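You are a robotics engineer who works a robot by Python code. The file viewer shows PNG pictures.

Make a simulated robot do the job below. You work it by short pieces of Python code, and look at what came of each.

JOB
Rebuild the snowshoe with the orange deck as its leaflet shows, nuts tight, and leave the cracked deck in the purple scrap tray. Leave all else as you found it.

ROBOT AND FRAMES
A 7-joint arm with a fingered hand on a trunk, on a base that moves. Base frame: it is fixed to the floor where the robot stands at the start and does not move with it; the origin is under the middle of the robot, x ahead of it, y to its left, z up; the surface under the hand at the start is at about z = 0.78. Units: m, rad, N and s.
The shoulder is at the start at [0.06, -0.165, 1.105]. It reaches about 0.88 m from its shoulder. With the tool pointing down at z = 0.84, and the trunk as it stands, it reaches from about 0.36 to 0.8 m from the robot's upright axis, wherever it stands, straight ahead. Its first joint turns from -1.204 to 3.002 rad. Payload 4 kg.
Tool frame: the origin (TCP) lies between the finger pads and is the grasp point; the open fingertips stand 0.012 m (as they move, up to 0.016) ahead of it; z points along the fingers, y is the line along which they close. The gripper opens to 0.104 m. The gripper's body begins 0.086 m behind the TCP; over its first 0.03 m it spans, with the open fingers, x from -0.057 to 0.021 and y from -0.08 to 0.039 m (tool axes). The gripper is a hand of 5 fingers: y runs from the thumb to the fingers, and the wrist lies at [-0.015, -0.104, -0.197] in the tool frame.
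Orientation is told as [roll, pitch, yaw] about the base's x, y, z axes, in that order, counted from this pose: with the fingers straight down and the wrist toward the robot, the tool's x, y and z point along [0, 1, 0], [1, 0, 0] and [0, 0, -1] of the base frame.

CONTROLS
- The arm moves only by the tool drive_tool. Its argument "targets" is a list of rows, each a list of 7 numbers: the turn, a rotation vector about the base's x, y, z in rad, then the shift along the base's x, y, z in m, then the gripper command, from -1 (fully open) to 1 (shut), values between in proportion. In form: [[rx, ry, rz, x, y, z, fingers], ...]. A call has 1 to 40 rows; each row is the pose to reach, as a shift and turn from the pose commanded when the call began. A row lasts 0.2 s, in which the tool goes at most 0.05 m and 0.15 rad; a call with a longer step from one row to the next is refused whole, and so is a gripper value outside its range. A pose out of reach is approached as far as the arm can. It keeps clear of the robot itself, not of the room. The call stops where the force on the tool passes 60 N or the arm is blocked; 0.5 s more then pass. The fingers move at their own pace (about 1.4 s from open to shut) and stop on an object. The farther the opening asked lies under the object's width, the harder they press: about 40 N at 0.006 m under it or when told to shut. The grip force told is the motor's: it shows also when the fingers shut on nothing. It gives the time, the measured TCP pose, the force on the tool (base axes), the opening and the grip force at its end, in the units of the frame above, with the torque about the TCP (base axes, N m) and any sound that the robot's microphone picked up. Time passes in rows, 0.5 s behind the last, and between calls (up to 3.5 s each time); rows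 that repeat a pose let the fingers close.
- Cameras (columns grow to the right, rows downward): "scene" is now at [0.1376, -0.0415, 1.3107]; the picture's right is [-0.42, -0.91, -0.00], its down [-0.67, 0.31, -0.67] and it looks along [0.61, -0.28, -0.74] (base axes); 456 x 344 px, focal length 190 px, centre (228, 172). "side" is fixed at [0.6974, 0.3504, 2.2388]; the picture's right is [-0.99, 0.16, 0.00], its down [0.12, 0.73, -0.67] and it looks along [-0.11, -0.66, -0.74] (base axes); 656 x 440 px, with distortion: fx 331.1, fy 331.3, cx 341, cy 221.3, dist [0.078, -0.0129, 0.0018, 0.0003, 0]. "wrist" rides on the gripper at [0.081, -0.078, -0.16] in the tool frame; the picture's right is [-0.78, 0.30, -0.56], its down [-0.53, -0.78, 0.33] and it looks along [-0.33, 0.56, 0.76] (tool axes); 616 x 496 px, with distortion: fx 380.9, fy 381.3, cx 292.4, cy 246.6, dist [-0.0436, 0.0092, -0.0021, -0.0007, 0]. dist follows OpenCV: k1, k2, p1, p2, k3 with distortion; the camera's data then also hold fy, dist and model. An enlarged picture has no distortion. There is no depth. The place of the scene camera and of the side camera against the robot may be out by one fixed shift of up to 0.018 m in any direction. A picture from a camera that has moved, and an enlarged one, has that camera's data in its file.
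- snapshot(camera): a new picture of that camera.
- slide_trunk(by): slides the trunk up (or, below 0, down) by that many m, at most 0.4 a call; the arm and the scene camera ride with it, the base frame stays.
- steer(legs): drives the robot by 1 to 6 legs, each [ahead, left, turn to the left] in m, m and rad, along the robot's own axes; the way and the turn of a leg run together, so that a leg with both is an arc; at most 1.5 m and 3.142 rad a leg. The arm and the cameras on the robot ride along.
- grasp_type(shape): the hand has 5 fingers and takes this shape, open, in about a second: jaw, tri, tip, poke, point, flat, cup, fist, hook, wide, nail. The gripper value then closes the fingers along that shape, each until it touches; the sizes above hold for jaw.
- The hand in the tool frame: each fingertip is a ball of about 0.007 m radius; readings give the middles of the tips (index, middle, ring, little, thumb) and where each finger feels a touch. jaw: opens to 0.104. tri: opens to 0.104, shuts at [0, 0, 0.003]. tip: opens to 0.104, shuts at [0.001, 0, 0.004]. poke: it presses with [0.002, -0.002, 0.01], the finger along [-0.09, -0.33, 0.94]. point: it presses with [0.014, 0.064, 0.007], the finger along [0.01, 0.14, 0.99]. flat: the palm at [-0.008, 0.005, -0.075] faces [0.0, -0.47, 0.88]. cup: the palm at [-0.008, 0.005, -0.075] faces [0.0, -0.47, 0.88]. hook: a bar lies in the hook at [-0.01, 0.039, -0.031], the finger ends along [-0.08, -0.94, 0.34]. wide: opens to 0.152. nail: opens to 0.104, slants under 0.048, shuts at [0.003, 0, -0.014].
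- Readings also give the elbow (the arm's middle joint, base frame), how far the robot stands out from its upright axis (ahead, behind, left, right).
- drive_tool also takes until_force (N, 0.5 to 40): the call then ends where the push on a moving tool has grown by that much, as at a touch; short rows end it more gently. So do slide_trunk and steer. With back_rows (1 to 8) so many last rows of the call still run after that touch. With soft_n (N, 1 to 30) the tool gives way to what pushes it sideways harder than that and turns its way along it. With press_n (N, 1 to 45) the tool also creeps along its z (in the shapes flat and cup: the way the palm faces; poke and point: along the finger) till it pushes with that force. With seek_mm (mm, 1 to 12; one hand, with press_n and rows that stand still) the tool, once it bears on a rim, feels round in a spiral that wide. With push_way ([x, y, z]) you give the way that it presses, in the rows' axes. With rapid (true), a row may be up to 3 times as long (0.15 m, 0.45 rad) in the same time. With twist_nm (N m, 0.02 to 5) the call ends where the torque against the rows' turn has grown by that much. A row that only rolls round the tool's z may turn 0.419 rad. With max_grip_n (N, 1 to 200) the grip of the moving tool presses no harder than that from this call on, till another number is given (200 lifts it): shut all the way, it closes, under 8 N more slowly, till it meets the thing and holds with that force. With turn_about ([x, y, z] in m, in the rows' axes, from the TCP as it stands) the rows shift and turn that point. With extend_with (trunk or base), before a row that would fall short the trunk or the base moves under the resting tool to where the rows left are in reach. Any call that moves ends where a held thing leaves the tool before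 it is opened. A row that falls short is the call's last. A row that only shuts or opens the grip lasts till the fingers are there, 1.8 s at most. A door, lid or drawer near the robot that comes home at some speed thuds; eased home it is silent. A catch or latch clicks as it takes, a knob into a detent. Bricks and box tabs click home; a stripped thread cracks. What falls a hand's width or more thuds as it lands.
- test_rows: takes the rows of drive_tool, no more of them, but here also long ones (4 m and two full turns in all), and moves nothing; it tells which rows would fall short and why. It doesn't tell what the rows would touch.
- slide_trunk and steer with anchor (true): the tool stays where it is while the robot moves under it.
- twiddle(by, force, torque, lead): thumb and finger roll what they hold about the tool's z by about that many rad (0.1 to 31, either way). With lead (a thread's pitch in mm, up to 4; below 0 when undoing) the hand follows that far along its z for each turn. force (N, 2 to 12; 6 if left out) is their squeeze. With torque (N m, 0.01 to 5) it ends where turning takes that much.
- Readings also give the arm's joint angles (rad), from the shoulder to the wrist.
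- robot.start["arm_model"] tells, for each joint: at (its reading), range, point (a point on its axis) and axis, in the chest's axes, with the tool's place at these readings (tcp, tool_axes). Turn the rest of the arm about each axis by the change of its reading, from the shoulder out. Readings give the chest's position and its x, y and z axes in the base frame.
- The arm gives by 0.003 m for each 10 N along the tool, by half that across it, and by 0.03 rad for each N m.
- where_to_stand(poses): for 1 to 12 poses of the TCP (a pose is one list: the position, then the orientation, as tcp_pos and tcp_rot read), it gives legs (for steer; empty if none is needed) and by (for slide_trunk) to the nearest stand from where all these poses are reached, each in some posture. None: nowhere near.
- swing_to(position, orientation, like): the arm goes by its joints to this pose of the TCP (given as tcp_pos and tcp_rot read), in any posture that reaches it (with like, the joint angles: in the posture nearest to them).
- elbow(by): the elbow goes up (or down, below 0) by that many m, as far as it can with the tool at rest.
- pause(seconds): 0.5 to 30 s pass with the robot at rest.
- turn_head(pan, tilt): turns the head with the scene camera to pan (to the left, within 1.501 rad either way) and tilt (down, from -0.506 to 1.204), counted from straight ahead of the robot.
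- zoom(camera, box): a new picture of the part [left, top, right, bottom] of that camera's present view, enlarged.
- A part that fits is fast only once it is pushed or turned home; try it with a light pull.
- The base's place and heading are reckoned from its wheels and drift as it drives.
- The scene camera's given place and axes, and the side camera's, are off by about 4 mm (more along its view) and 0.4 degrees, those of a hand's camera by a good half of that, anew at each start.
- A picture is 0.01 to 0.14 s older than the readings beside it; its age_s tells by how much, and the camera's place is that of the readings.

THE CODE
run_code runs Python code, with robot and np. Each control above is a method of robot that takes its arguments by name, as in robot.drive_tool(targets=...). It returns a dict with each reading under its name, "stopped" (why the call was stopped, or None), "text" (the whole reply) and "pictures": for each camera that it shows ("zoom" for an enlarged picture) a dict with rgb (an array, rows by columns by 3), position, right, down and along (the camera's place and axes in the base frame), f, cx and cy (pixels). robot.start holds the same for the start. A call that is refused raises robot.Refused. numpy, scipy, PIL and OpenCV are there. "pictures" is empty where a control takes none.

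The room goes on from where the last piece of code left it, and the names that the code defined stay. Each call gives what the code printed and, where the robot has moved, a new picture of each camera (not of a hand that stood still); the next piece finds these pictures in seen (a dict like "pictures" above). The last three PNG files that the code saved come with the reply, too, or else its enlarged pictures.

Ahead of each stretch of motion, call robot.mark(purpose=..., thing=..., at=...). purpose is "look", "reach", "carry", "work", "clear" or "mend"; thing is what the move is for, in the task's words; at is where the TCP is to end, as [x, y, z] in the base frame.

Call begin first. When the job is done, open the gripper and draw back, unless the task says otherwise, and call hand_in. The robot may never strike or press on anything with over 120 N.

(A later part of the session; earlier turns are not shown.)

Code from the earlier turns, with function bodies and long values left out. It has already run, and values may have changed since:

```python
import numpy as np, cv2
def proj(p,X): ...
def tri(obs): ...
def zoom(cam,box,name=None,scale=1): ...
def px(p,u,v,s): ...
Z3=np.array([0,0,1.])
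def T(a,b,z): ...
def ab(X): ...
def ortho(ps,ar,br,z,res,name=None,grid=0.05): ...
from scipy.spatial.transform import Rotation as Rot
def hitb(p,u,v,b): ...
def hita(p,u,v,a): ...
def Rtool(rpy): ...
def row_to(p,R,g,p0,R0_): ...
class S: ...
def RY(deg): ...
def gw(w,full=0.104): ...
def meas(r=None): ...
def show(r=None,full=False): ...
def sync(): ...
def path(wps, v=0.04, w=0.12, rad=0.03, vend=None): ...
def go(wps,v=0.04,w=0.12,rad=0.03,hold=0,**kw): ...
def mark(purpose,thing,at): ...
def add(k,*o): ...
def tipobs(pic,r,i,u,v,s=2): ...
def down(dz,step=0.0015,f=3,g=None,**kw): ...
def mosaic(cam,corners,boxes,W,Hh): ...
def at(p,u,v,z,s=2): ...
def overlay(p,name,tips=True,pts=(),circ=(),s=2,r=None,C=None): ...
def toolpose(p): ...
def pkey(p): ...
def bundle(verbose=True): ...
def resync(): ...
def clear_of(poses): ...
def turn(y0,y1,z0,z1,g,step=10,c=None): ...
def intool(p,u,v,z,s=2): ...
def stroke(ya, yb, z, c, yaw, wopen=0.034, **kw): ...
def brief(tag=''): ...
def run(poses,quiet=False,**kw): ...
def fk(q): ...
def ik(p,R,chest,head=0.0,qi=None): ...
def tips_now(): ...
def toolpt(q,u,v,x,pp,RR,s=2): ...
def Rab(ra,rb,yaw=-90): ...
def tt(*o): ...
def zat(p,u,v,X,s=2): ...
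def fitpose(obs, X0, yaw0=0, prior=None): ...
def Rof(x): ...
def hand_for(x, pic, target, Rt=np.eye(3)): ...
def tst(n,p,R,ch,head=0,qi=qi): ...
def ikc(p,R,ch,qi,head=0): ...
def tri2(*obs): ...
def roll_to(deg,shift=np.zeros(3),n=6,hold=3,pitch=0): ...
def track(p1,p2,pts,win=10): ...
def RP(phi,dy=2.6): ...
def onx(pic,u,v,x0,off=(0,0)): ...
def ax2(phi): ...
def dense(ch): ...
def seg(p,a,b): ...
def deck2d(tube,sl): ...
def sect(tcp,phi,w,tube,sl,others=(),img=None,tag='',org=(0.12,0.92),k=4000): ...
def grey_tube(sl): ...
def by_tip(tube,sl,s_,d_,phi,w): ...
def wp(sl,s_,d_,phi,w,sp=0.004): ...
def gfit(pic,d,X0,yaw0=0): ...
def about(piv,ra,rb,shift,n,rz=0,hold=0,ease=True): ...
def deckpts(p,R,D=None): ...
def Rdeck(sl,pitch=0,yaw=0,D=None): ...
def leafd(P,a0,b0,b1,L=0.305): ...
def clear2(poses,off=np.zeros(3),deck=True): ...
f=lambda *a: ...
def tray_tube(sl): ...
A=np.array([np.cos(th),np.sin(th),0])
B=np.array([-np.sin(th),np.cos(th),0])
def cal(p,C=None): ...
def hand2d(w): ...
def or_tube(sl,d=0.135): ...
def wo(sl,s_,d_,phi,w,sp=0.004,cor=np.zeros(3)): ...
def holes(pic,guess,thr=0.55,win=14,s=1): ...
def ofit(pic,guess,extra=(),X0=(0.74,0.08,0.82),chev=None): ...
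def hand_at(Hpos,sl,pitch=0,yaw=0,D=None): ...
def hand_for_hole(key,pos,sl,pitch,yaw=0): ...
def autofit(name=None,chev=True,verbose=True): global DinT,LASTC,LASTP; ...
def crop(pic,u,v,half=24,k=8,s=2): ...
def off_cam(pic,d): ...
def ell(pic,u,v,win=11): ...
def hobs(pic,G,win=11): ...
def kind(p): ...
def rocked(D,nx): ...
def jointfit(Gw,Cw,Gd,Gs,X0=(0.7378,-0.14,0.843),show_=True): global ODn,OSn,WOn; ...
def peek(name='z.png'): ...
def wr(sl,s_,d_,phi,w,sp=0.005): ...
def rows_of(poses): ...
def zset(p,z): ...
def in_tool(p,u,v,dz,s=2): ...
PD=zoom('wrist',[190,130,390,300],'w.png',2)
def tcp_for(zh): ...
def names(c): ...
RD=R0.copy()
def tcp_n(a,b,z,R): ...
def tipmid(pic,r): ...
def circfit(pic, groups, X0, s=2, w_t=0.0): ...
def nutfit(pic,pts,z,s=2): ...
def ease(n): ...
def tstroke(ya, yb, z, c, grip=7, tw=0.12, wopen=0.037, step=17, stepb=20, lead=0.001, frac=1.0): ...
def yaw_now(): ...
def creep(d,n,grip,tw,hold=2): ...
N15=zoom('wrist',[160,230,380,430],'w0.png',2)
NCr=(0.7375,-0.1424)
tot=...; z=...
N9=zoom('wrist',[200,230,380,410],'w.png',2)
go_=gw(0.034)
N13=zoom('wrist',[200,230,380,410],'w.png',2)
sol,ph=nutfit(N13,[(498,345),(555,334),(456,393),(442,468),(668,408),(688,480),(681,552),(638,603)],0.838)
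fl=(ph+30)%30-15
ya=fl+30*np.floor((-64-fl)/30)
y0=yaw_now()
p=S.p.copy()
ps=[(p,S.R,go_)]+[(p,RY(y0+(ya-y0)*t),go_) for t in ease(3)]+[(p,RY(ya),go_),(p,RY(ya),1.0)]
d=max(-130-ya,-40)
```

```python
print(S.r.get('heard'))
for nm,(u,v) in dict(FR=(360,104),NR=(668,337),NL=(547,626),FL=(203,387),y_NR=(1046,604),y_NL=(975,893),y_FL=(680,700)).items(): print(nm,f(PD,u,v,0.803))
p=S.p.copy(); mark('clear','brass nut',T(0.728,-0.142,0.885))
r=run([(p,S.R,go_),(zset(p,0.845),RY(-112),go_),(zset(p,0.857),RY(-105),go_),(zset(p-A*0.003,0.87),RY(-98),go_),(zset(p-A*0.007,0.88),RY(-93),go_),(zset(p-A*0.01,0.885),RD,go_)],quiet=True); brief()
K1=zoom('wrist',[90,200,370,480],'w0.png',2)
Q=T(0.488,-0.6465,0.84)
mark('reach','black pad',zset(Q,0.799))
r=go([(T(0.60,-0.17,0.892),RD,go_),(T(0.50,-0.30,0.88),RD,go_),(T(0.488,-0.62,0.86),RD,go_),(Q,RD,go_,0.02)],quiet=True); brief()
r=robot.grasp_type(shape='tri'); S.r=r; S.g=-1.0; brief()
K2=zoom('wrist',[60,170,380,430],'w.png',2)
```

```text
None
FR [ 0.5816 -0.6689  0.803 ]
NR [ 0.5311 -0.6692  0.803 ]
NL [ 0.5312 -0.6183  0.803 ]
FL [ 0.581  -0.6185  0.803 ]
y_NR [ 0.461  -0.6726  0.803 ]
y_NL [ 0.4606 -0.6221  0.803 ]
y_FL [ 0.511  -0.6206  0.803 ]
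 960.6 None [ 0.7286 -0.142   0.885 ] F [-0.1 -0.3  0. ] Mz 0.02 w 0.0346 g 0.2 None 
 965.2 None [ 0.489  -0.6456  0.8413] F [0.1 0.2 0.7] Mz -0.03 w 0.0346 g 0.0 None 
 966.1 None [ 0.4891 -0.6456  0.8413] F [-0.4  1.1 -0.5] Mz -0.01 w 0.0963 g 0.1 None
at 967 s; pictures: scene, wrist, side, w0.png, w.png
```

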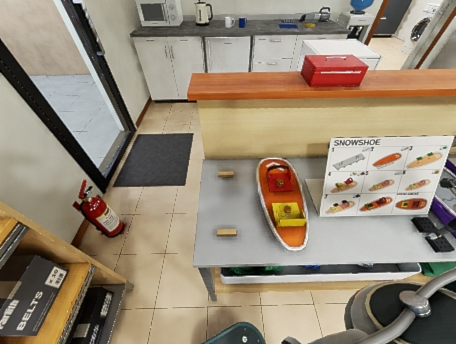

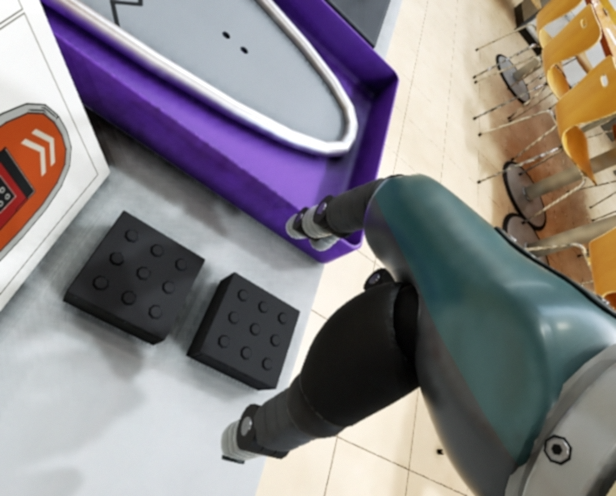

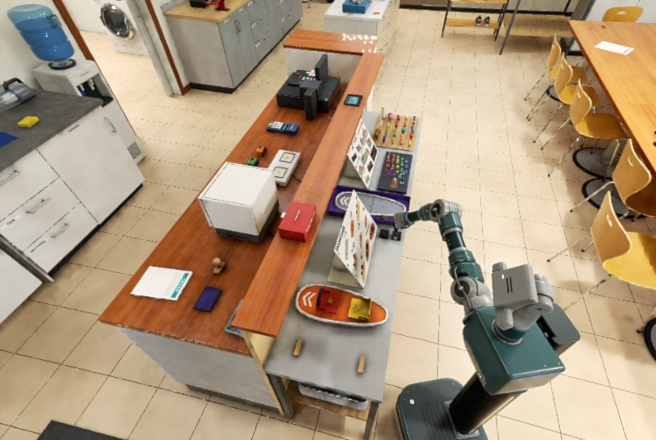

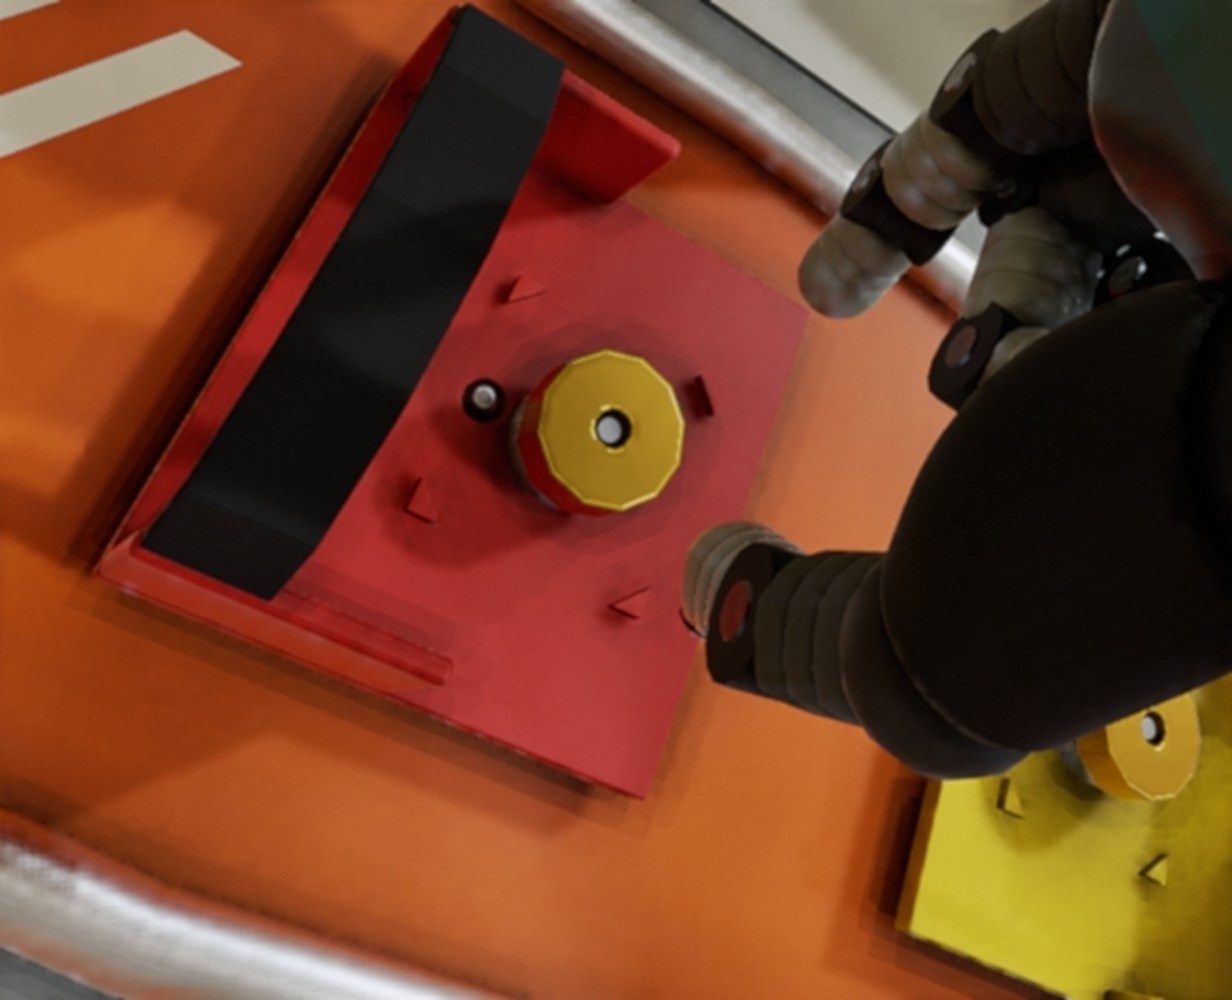

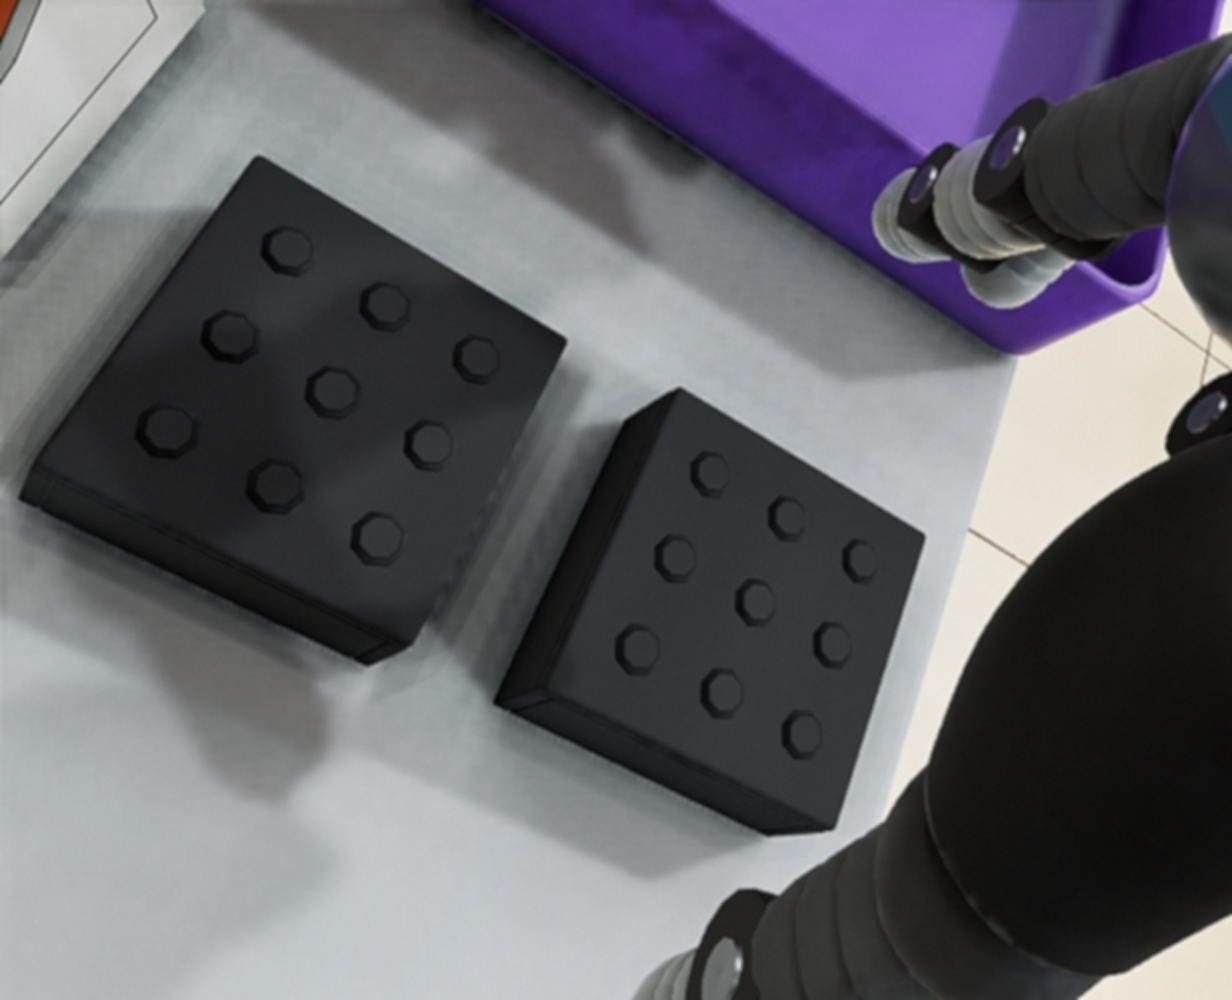

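```python
cor=S.p-toolpose(K2)[0]; print('cor',np.round(ab(cor),4),np.round(ab(Rot.from_matrix(toolpose(K2)[1]@S.R.T).as_rotvec())*57.3,2))
def sq(pic,pts,z):
    X=np.array([at(pic,u,v,z)[:2] for u,v in pts]); c=X.mean(0); d=X-c
    yaw=np.degrees(np.angle(np.mean(np.exp(4j*(np.arctan2(d[:,1],d[:,0])-np.pi/4)))))/4
    print('centre',np.round(c,4),'half side',np.round(np.linalg.norm(d,axis=1)/2**.5,4),'yaw',round(yaw,2)); return c,yaw
pY=[(679,387),(925,537),(835,828),(546,689)]; pR=[(259,155),(567,342),(413,641),(36,466)]
for z in (0.800,0.8015,0.803): print(z); sq(K2,pY,z); sq(K2,pR,z)
print(f(K2,494,703,0.7815),f(K2,770,836,0.7815),f(K2,19,495,0.7815),f(K2,369,664,0.7815))
print('yellow posts')
tri_=[[(274,425),(233,451),(258,488)],[(525,270),(489,290),(543,307)],[(678,533),(702,568),(672,594)],[(411,749),(473,762),(434,787)]]
sq(N15,[np.mean(t,0) for t in tri_],0.8267); print([f(N15,*q,0.8267)[:2] for q in tri_[0]+tri_[2]],'stud',f(N15,527,495,0.8385))
print('red posts')
tri_=[[(520,275),(545,290),(508,303)],[(703,376),(722,393),(715,415)],[(650,587),(612,605),(638,618)],[(421,477),(408,510),(436,522)]]
sq(K1,[np.mean(t,0) for t in tri_],0.8267); print('stud',f(K1,609,429,0.8385),'plate',f(K1,645,795,0.8237),f(K1,807,312,0.8237),f(K1,94,574,0.8197))
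print('tray',f(K2,1020,354,0.7815),f(K2,1145,297,0.825))
```

```text
cor [ 0.0002 -0.0012 -0.0017] [-0.03  0.2  -0.6 ]
0.8
centre [ 0.4824 -0.6489] half side [0.0261 0.0258 0.0258 0.026 ] yaw 0.31
centre [ 0.554  -0.6457] half side [0.026  0.0258 0.0256 0.0261] yaw 0.29
0.8015
centre [ 0.483  -0.6483] half side [0.0259 0.0256 0.0256 0.0258] yaw 0.31
centre [ 0.5542 -0.6451] half side [0.0258 0.0256 0.0254 0.0259] yaw 0.29
0.803
centre [ 0.4837 -0.6477] half side [0.0257 0.0254 0.0254 0.0256] yaw 0.31
centre [ 0.5543 -0.6446] half side [0.0256 0.0254 0.0252 0.0258] yaw 0.29
[ 0.5091 -0.6223  0.7815] [ 0.4572 -0.6225  0.7815] [ 0.5804 -0.6195  0.7815] [ 0.5286 -0.6195  0.7815]
yellow posts
centre [ 0.6084 -0.1413] half side [0.0205 0.0204 0.0206 0.0205] yaw 1.03
[array([ 0.6257, -0.1632]), array([ 0.6314, -0.163 ]), array([ 0.631, -0.158]), array([ 0.5858, -0.1249]), array([ 0.5853, -0.1194]), array([ 0.591 , -0.1192])] stud [ 0.6086 -0.1416  0.8385]
red posts
centre [ 0.7382 -0.1409] half side [0.0204 0.0205 0.0203 0.0204] yaw 0.79
stud [ 0.7381 -0.1416  0.8385] plate [ 0.7019 -0.0948  0.8237] [ 0.7038 -0.1891  0.8237] [ 0.7948 -0.0927  0.8197]
tray [ 0.4375 -0.7331  0.7815] [ 0.4411 -0.728   0.825 ]
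at 967 s; pictures: none, as the robot has not moved
```

```python
gp=gw(0.066); Rg=RY(-89.4); P=T(0.4895,-0.6497,0.798)
r=go([(zset(P,0.828),Rg,gp,0.005),(zset(P,0.808),Rg,gp,0.012),(P,Rg,gp,0.007)],quiet=True); brief()
r=run([(P,Rg,1.0)],quiet=True,max_grip_n=25); brief()
mark('carry','black pad',T(0.6137,-0.1423,0.842))
r=run([(P+Z3*d_,Rg,1.0) for d_ in (0.003,0.01,0.02)],quiet=True); brief()
K3=zoom('wrist',[170,210,390,430],'w.png',2)
```

```text
970.5 None [ 0.4901 -0.6485  0.7983] F [ 0.1 -0.6  0.9] Mz -0.01 w 0.0646 g 0.0 None 
 972.2 None [ 0.4901 -0.6485  0.7983] F [-0.8  0.4 -0.3] Mz -0.01 w 0.0416 g 25.0 [[0.0076, 0.0253, 0.0037], [-0.0085, 0.0241, 0.0038], None, None, [0.0001, -0.0279, 0.0029]] 
 973.3 None [ 0.4912 -0.6485  0.8192] F [-0.3  0.3 -0.3] Mz 0.0 w 0.0408 g 24.2 [[0.0082, 0.0251, 0.0039], [-0.0087, 0.0251, 0.0037], None, None, [0.0005, -0.027, 0.003]]
at 973 s; pictures: scene, wrist, side, w.png
```

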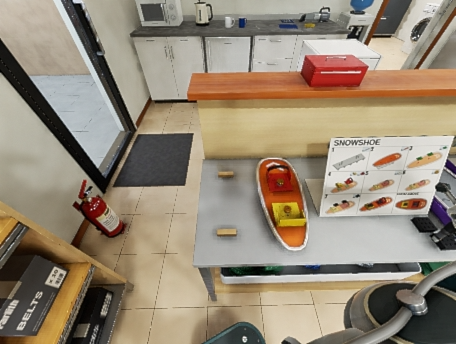

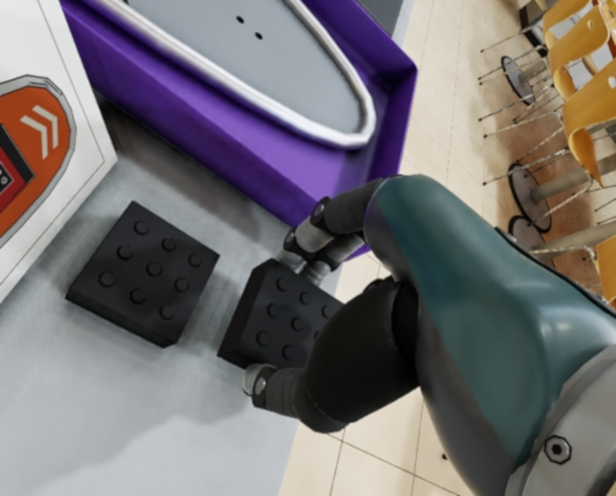

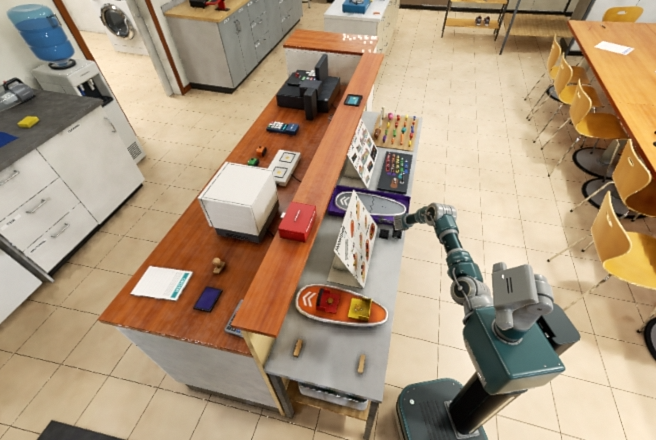

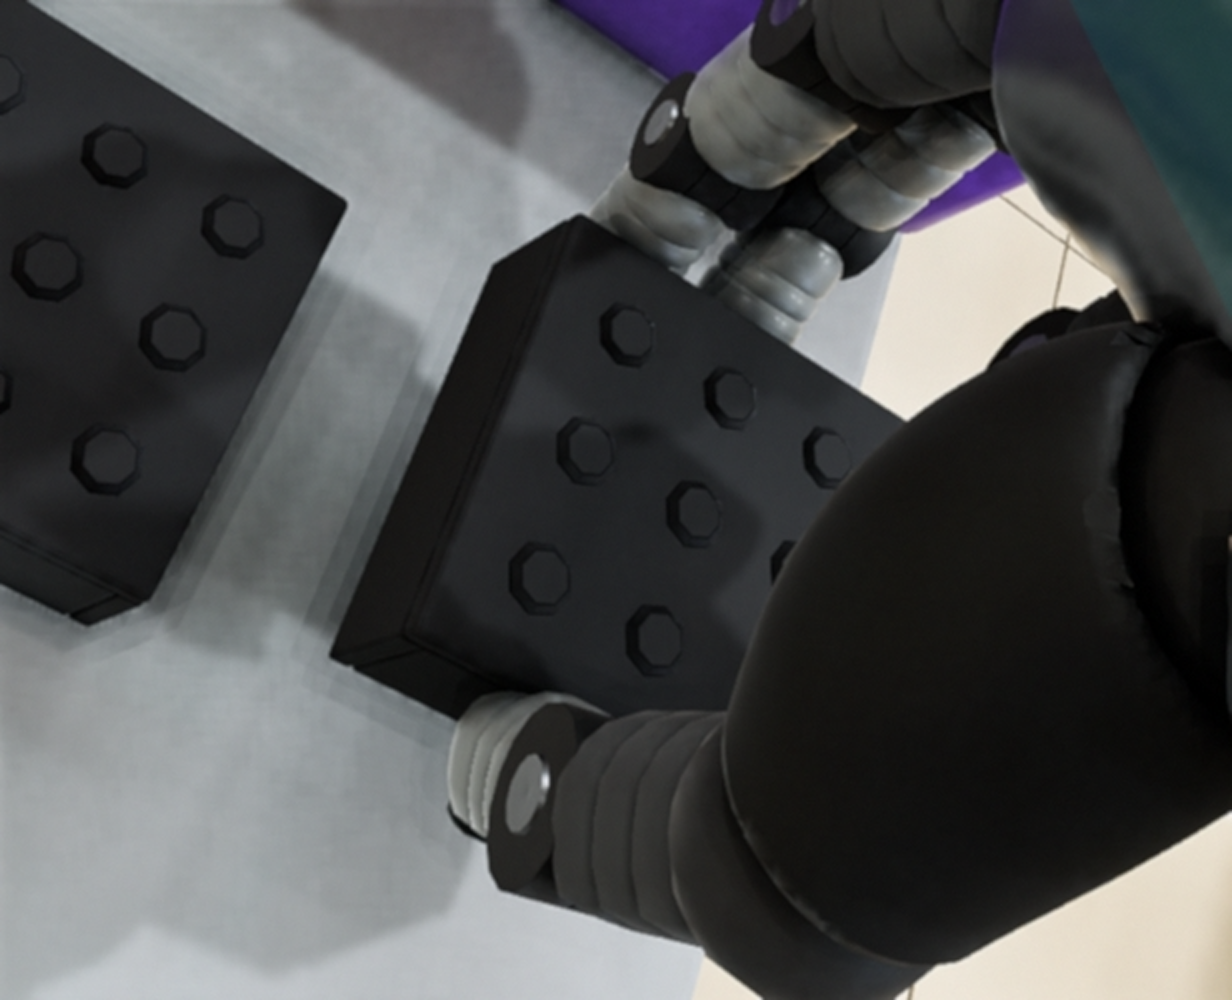

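```python
Rg2=RY(-88.8); Q=T(0.6143,-0.1425,0.876)
r=go([(T(0.49,-0.62,0.86),Rg,1.0,0.025),(T(0.515,-0.30,0.885),Rg2,1.0,0.045),(T(0.60,-0.165,0.89),Rg2,1.0,0.035),(Q,Rg2,1.0,0.015)],quiet=True,hold=1); brief()
K4=zoom('wrist',[130,210,370,430],'w.png',2)
```

```text
977.8 None [ 0.6148 -0.1407  0.8771] F [ 1.1 -0.4  0. ] Mz -0.02 w 0.0406 g 25.4 [[0.008, 0.0247, 0.0039], [-0.0091, 0.0253, 0.004], None, None, [-0.0003, -0.027, 0.0024]]
at 978 s; pictures: scene, wrist, side, w.png
```

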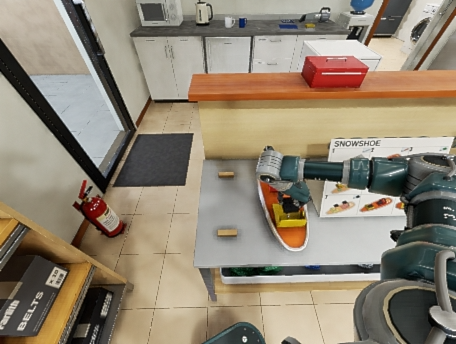

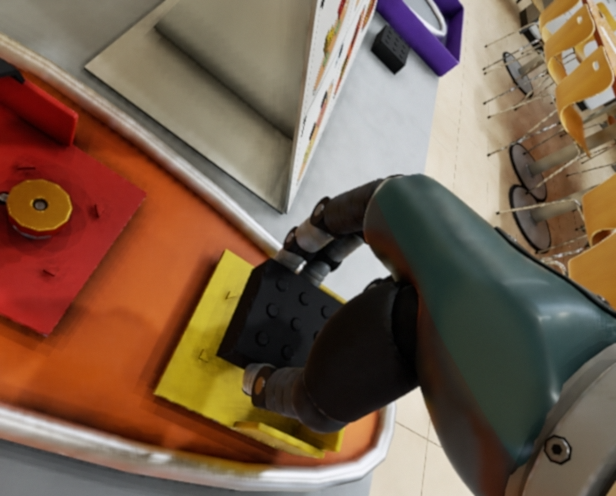

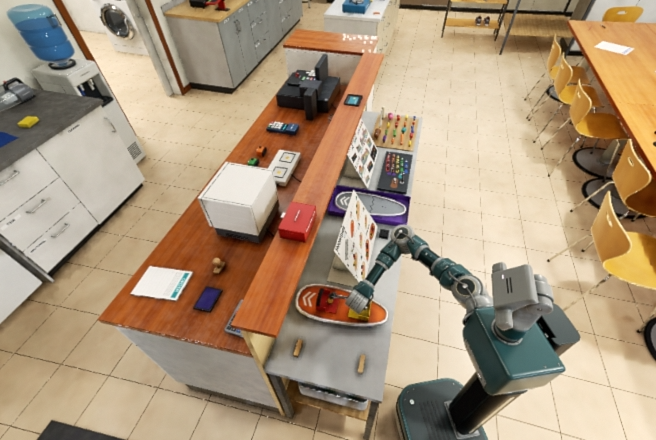

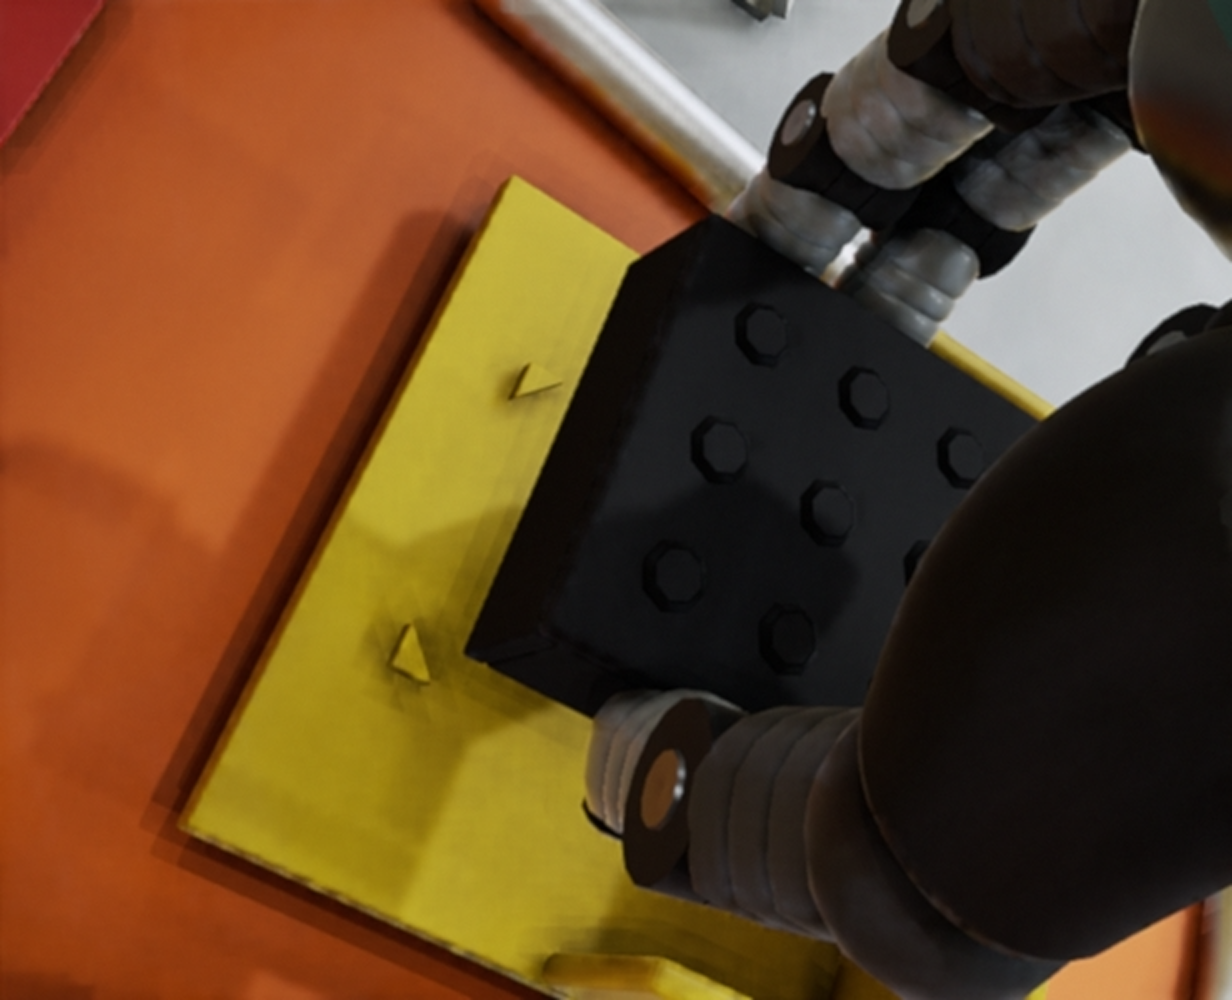

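```python
ZT=0.8025
cY=np.r_[np.mean([at(K2,u,v,ZT)[:2] for u,v in pY],0),ZT]
studs2=dict(s_FR=(712,474),s_MR=(789,518),s_NR=(862,560),s_FM=(678,558),s_MM=(757,602),s_NM=(834,644),s_FL=(640,648),s_ML=(724,692),s_NL=(804,734))
print({k:np.round((at(K2,*v,ZT+0.001)-cY)[:2]*1000,1).tolist() for k,v in studs2.items()})
hs=0.0256; sp=0.0142; hh=0.021
PM=dict(FR=(hs,-hs,0),FL=(hs,hs,0),NR=(-hs,-hs,0),NL=(-hs,hs,0),FRb=(hs,-hs,-hh),FLb=(hs,hs,-hh),NLb=(-hs,hs,-hh))
for k in studs2: PM[k]=({'F':sp,'M':0,'N':-sp}[k[2]],{'R':-sp,'M':0,'L':sp}[k[3]],0.001)
o2=dict(FR=pY[0],NR=pY[1],NL=pY[2],FL=pY[3],FLb=(494,703),NLb=(770,836),**studs2)
fitpose([(K2,*o2[k],2,PM[k]) for k in o2],cY,0)
o3=dict(FR=(580,213),FL=(411,632),FRb=(492,266),FLb=(329,656),s_FR=(631,333),s_MR=(733,397),s_FM=(589,450),s_MM=(697,513),s_FL=(544,576),s_ML=(659,638),s_NR=(831,457))
x=fitpose([(K3,*o3[k],2,PM[k]) for k in o3],[0.483,-0.648,0.822],0); print(x[:3]-ab(toolpose(K3)[0]))
o4=dict(FR=(716,213),FL=(546,631),FRb=(629,265),FLb=(464,654),s_FR=(767,333),s_MR=(867,397),s_FM=(724,449),s_MM=(831,512),s_FL=(679,574),s_ML=(792,637),s_NR=(965,457))
xp=fitpose([(K4,*o4[k],2,PM[k]) for k in o4],[0.608,-0.141,0.88],0); print(xp[:3]-ab(toolpose(K4)[0]))
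print('cor',np.round(ab(S.p-toolpose(K4)[0]),4),np.round(ab(Rot.from_matrix(toolpose(K4)[1]@S.R.T).as_rotvec())*57.3,2))
pFR=at(K4,*np.mean([(529,363),(563,382),(518,396)],0),0.8267); pFL=at(K4,*np.mean([(411,624),(394,662),(430,681)],0),0.8267)
cFR=at(K4,516,176,0.8237); cFL=at(K4,187,825,0.8237)
print(np.round([pFR,pFL,cFR,cFL],4)); 
yb=-np.degrees(np.arctan2((cFL-cFR)[0],(cFL-cFR)[1])); print('yaw',yb,-np.degrees(np.arctan2((pFL-pFR)[0],(pFL-pFR)[1])))
ub=np.array([np.cos(np.radians(yb)),np.sin(np.radians(yb))]); cb=(pFR+pFL)[:2]/2-0.0205*ub; print(cb,(cFR+cFL)[:2]/2-0.0357*ub)
```

```text
{'s_FR': [15.3, -15.0], 's_MR': [0.2, -15.1], 's_NR': [-14.9, -15.3], 's_FM': [15.1, -0.0], 's_MM': [0.2, -0.0], 's_NM': [-14.9, -0.1], 's_FL': [15.2, 14.9], 's_ML': [0.1, 14.9], 's_NL': [-15.0, 14.9]}
origin [ 0.4845 -0.647   0.8049] tilt a,b / yaw [-0.69  0.76  0.3 ] rms mm 0.453
origin [ 0.4854 -0.6475  0.8248] tilt a,b / yaw [-0.38  2.36  0.57] rms mm 0.306
[-0.00478339  0.00263263  0.00658652]
origin [ 0.6087 -0.1397  0.8838] tilt a,b / yaw [-0.96  2.36  1.36] rms mm 0.295
[-0.00471746  0.00263485  0.00608848]
cor [ 0.0009 -0.0001 -0.0018] [-0.28  0.33 -0.31]
[[ 0.6275 -0.1618  0.8267]
 [ 0.627  -0.1209  0.8267]
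 [ 0.6427 -0.1892  0.8237]
 [ 0.6419 -0.0931  0.8237]]
yaw 0.45158741809364716 0.6640196377780816
[ 0.60676372 -0.141503  ] [ 0.60660704 -0.14142333]
at 978 s; pictures: none, as the robot has not moved
```

```python
sp=0.0151
for k in studs2: PM[k]=({'F':sp,'M':0,'N':-sp}[k[2]],{'R':-sp,'M':0,'L':sp}[k[3]],0.001)
for hh in (0.020,0.021,0.022):
    PM.update(FRb=(hs,-hs,-hh),FLb=(hs,hs,-hh),NLb=(-hs,hs,-hh)); print(hh)
    fitpose([(K2,*o2[k],2,PM[k]) for k in o2],cY,0)
    xp=fitpose([(K4,*o4[k],2,PM[k]) for k in o4],[0.608,-0.141,0.88],0); print(np.round(xp[:3]-ab(toolpose(K4)[0]),4))
print('front nut',f(zoom('wrist',[0,160,100,250]),250*2,254*2,0.8385))
```

```text
0.02
origin [ 0.4837 -0.6478  0.8028] tilt a,b / yaw [ 0.42 -0.1   0.21] rms mm 0.132
origin [ 0.6081 -0.14    0.8827] tilt a,b / yaw [0.72 0.35 1.07] rms mm 0.187
[-0.0053  0.0023  0.005 ]
0.021
origin [ 0.4834 -0.6481  0.8023] tilt a,b / yaw [0.27 0.5  0.16] rms mm 0.139
origin [ 0.6077 -0.1405  0.8819] tilt a,b / yaw [-0.15  0.57  1.27] rms mm 0.163
[-0.0058  0.0018  0.0041]
0.022
origin [ 0.4832 -0.6483  0.8017] tilt a,b / yaw [0.09 1.11 0.11] rms mm 0.18
origin [ 0.6072 -0.141   0.881 ] tilt a,b / yaw [-0.99  0.84  1.47] rms mm 0.177
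[-0.0062  0.0014  0.0033]
front nut [ 0.7381 -0.1427  0.8385]
at 978 s; pictures: 912_zoom.png
```

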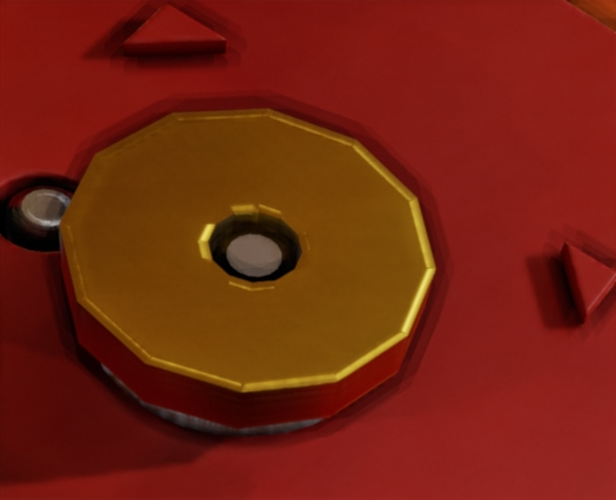

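```python
hh=0.0208; PM.update(FRb=(hs,-hs,-hh),FLb=(hs,hs,-hh),NLb=(-hs,hs,-hh))
Rg3=RY(-89.4); Q=S.p-A*0.0006-B*0.0009
r=go([(zset(Q,0.86),Rg3,1.0,0.01),(zset(Q,0.8455),Rg3,1.0,0.005)],quiet=True,hold=1); brief()
K5=zoom('wrist',[130,210,370,430],'w.png',2)
```

```text
979.3 None [ 0.6149 -0.1423  0.8458] F [ 0.7 -0.3 -0.3] Mz 0.02 w 0.0406 g 25.4 [[0.0075, 0.0253, 0.004], [-0.0092, 0.0248, 0.0045], None, None, [-0.0002, -0.0269, 0.0024]]
at 979 s; pictures: scene, wrist, side, w.png
```

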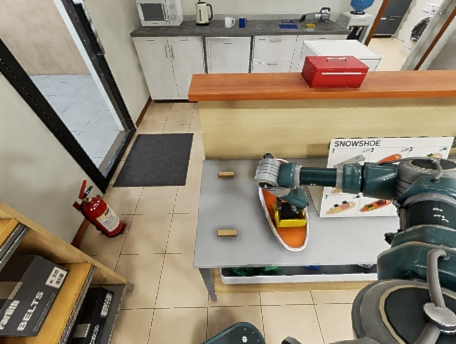

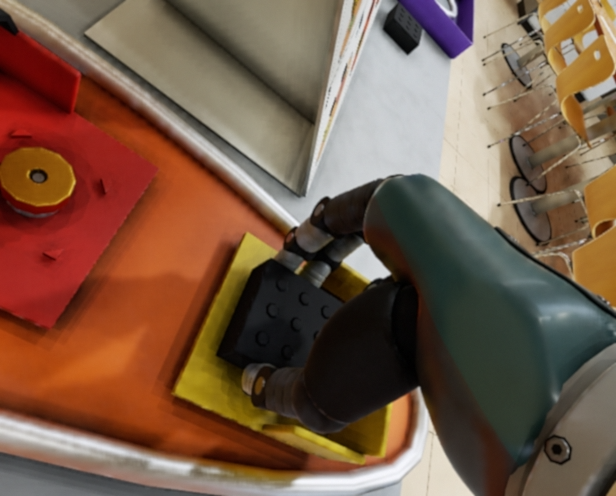

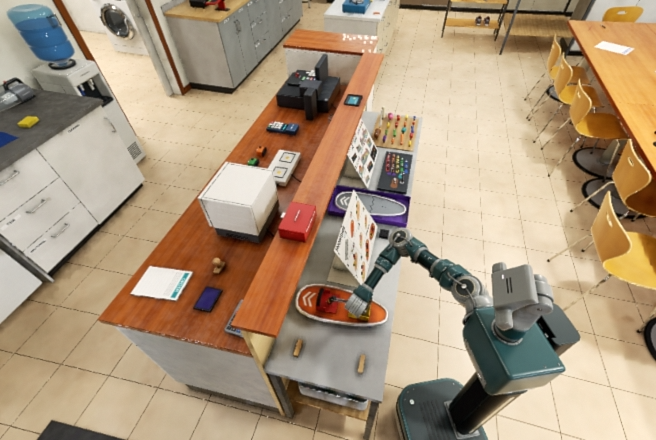

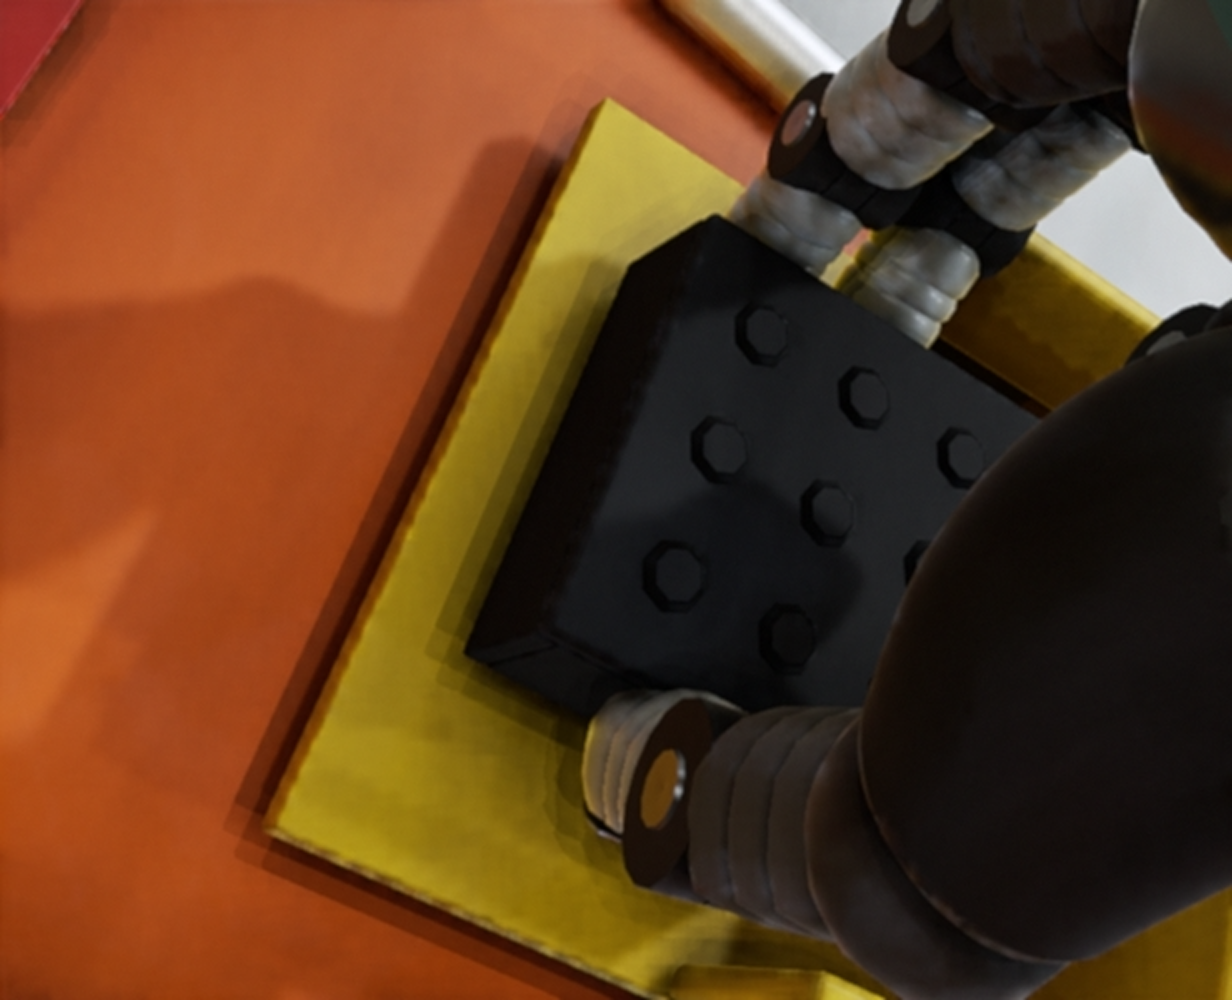

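```python
xp=fitpose([(K5,*o4[k],2,PM[k]) for k in o4],[0.608,-0.141,0.85],0)
print('cor',np.round(ab(S.p-toolpose(K5)[0]),4))
for z in (0.8237,0.8247):
    cFR=at(K5,610,98,z); cFL=at(K5,274,824,z); yb=-np.degrees(np.arctan2((cFL-cFR)[0],(cFL-cFR)[1])); ub=np.array([np.cos(np.radians(yb)),np.sin(np.radians(yb))])
    print(z,np.round((cFR+cFL)[:2]/2-0.0356*ub,4),round(yb,2),np.linalg.norm(cFL-cFR))
print('pad bottom corners',f(K5,629,265,xp[2]-hh),f(K5,464,654,xp[2]-hh))
```

```text
origin [ 0.6079 -0.1395  0.85  ] tilt a,b / yaw [0.17 0.74 0.27] rms mm 0.165
cor [ 0.0002 -0.0019 -0.0002]
0.8237 [ 0.6073 -0.1397] 0.35 0.09586801125383082
0.8247 [ 0.6076 -0.1393] 0.35 0.09534059727489602
pad bottom corners [ 0.6335 -0.1646  0.8292] [ 0.6332 -0.1135  0.8292]
at 979 s; pictures: none, as the robot has not moved
```

```python
Q=S.p-A*0.0003-B*0.0002
mark('work','black pad',zset(Q,0.839))
r=run([(zset(Q,z),Rg3,1.0) for z in np.arange(0.8445,0.8349,-0.001)],quiet=True,until_force=14); brief(); show()
K6=zoom('wrist',[130,210,370,430],'w.png',2)
```

```text
981.5 None [ 0.6146 -0.1421  0.8401] F [-0.2  0.3 11.7] Mz 0.02 w 0.0407 g 24.9 [[0.0079, 0.0237, 0.0039], [-0.009, 0.0238, 0.0043], None, None, [-0.0006, -0.0281, 0.0033]] snap
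t 981.5 stop None | abz [ 0.6146 -0.1421  0.8401] rot(a,b,z) [-0.11  0.29 -0.28] cmd [ 0.6134 -0.1436  0.8355] | F [-0.2  0.3 11.7] M [ 0.03 -0.03  0.02] w 0.0407 grip 24.9
    touch: [[0.0079, 0.0237, 0.0039], [-0.009, 0.0238, 0.0043], -, -, [-0.0006, -0.0281, 0.0033]]
    joints allow a turn about the tool's z of: [3.665, -2.094]
    heard: snap
at 982 s; pictures: scene, wrist, side, w.png
```

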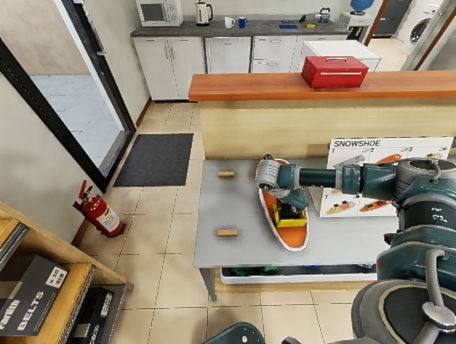

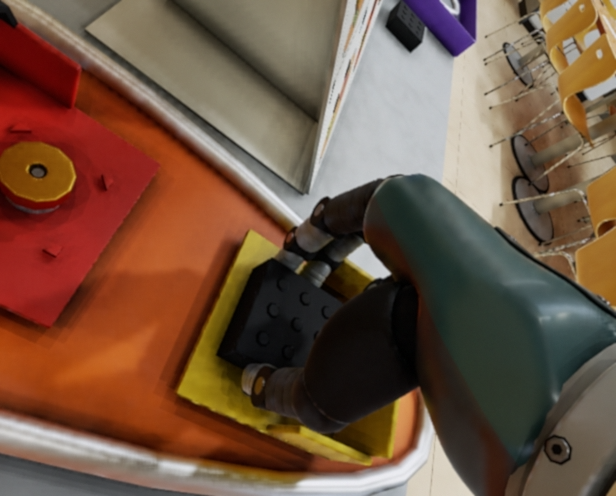

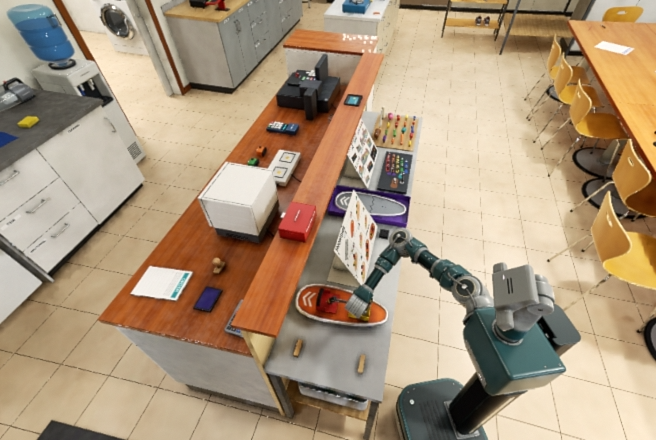

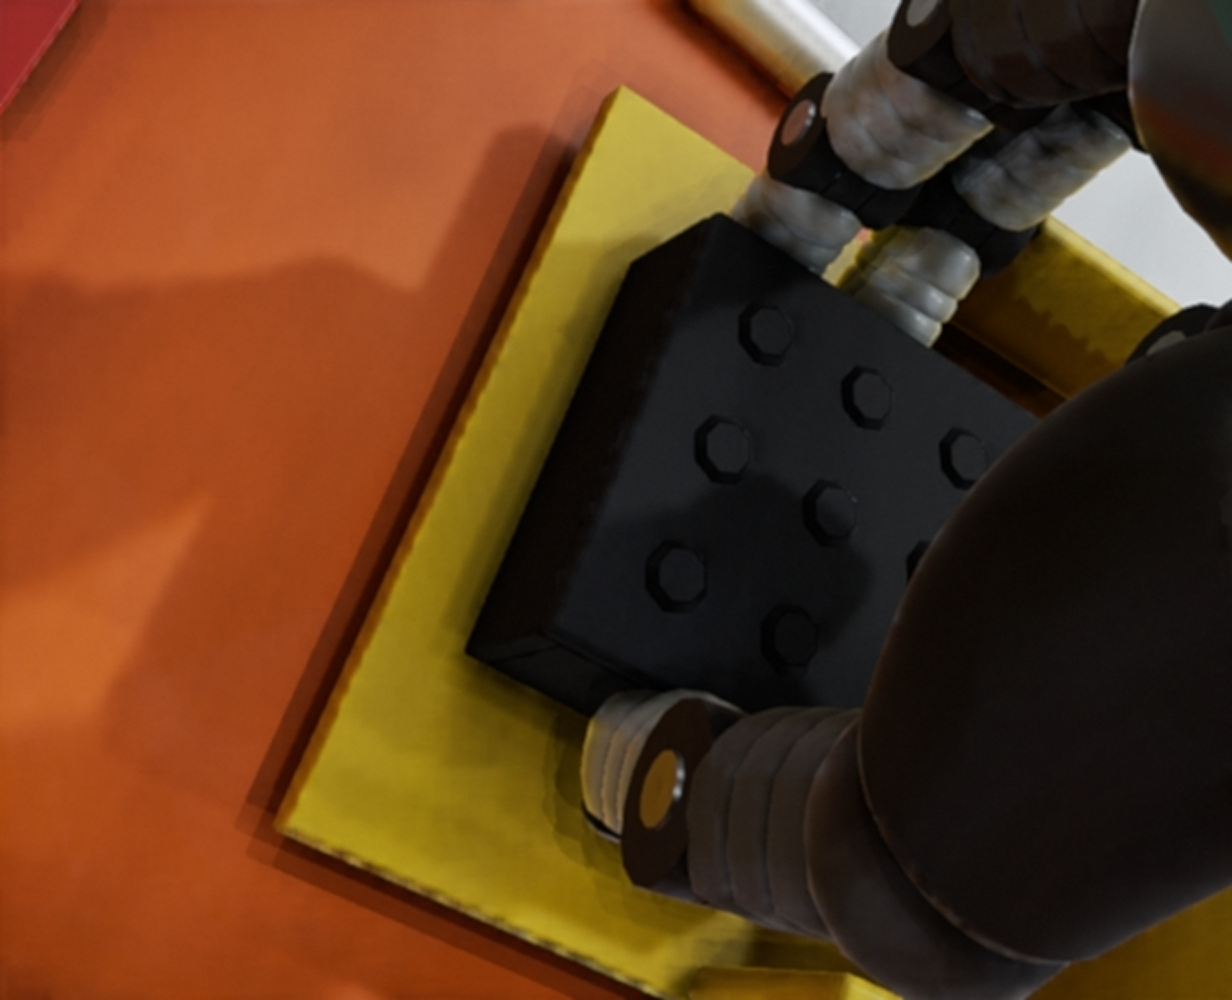

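```python
r=run([(zset(Q,z),Rg3,1.0) for z in (0.838,0.840,0.8407,0.8407,0.8407,0.8407)],quiet=True); brief(); print(r.get('mean force'))
K7=zoom('wrist',[130,210,370,430],'w.png',2)
```

```text
982.8 None [ 0.6136 -0.1434  0.8414] F [0.9 0.4 0.2] Mz -0.05 w 0.0404 g 25.5 [[0.0095, 0.0238, 0.0043], [-0.01, 0.0249, 0.0044], None, None, [0.0001, -0.0286, 0.0034]] 
[0.84, 0.91, 0.09]
at 983 s; pictures: scene, wrist, side, w.png
```

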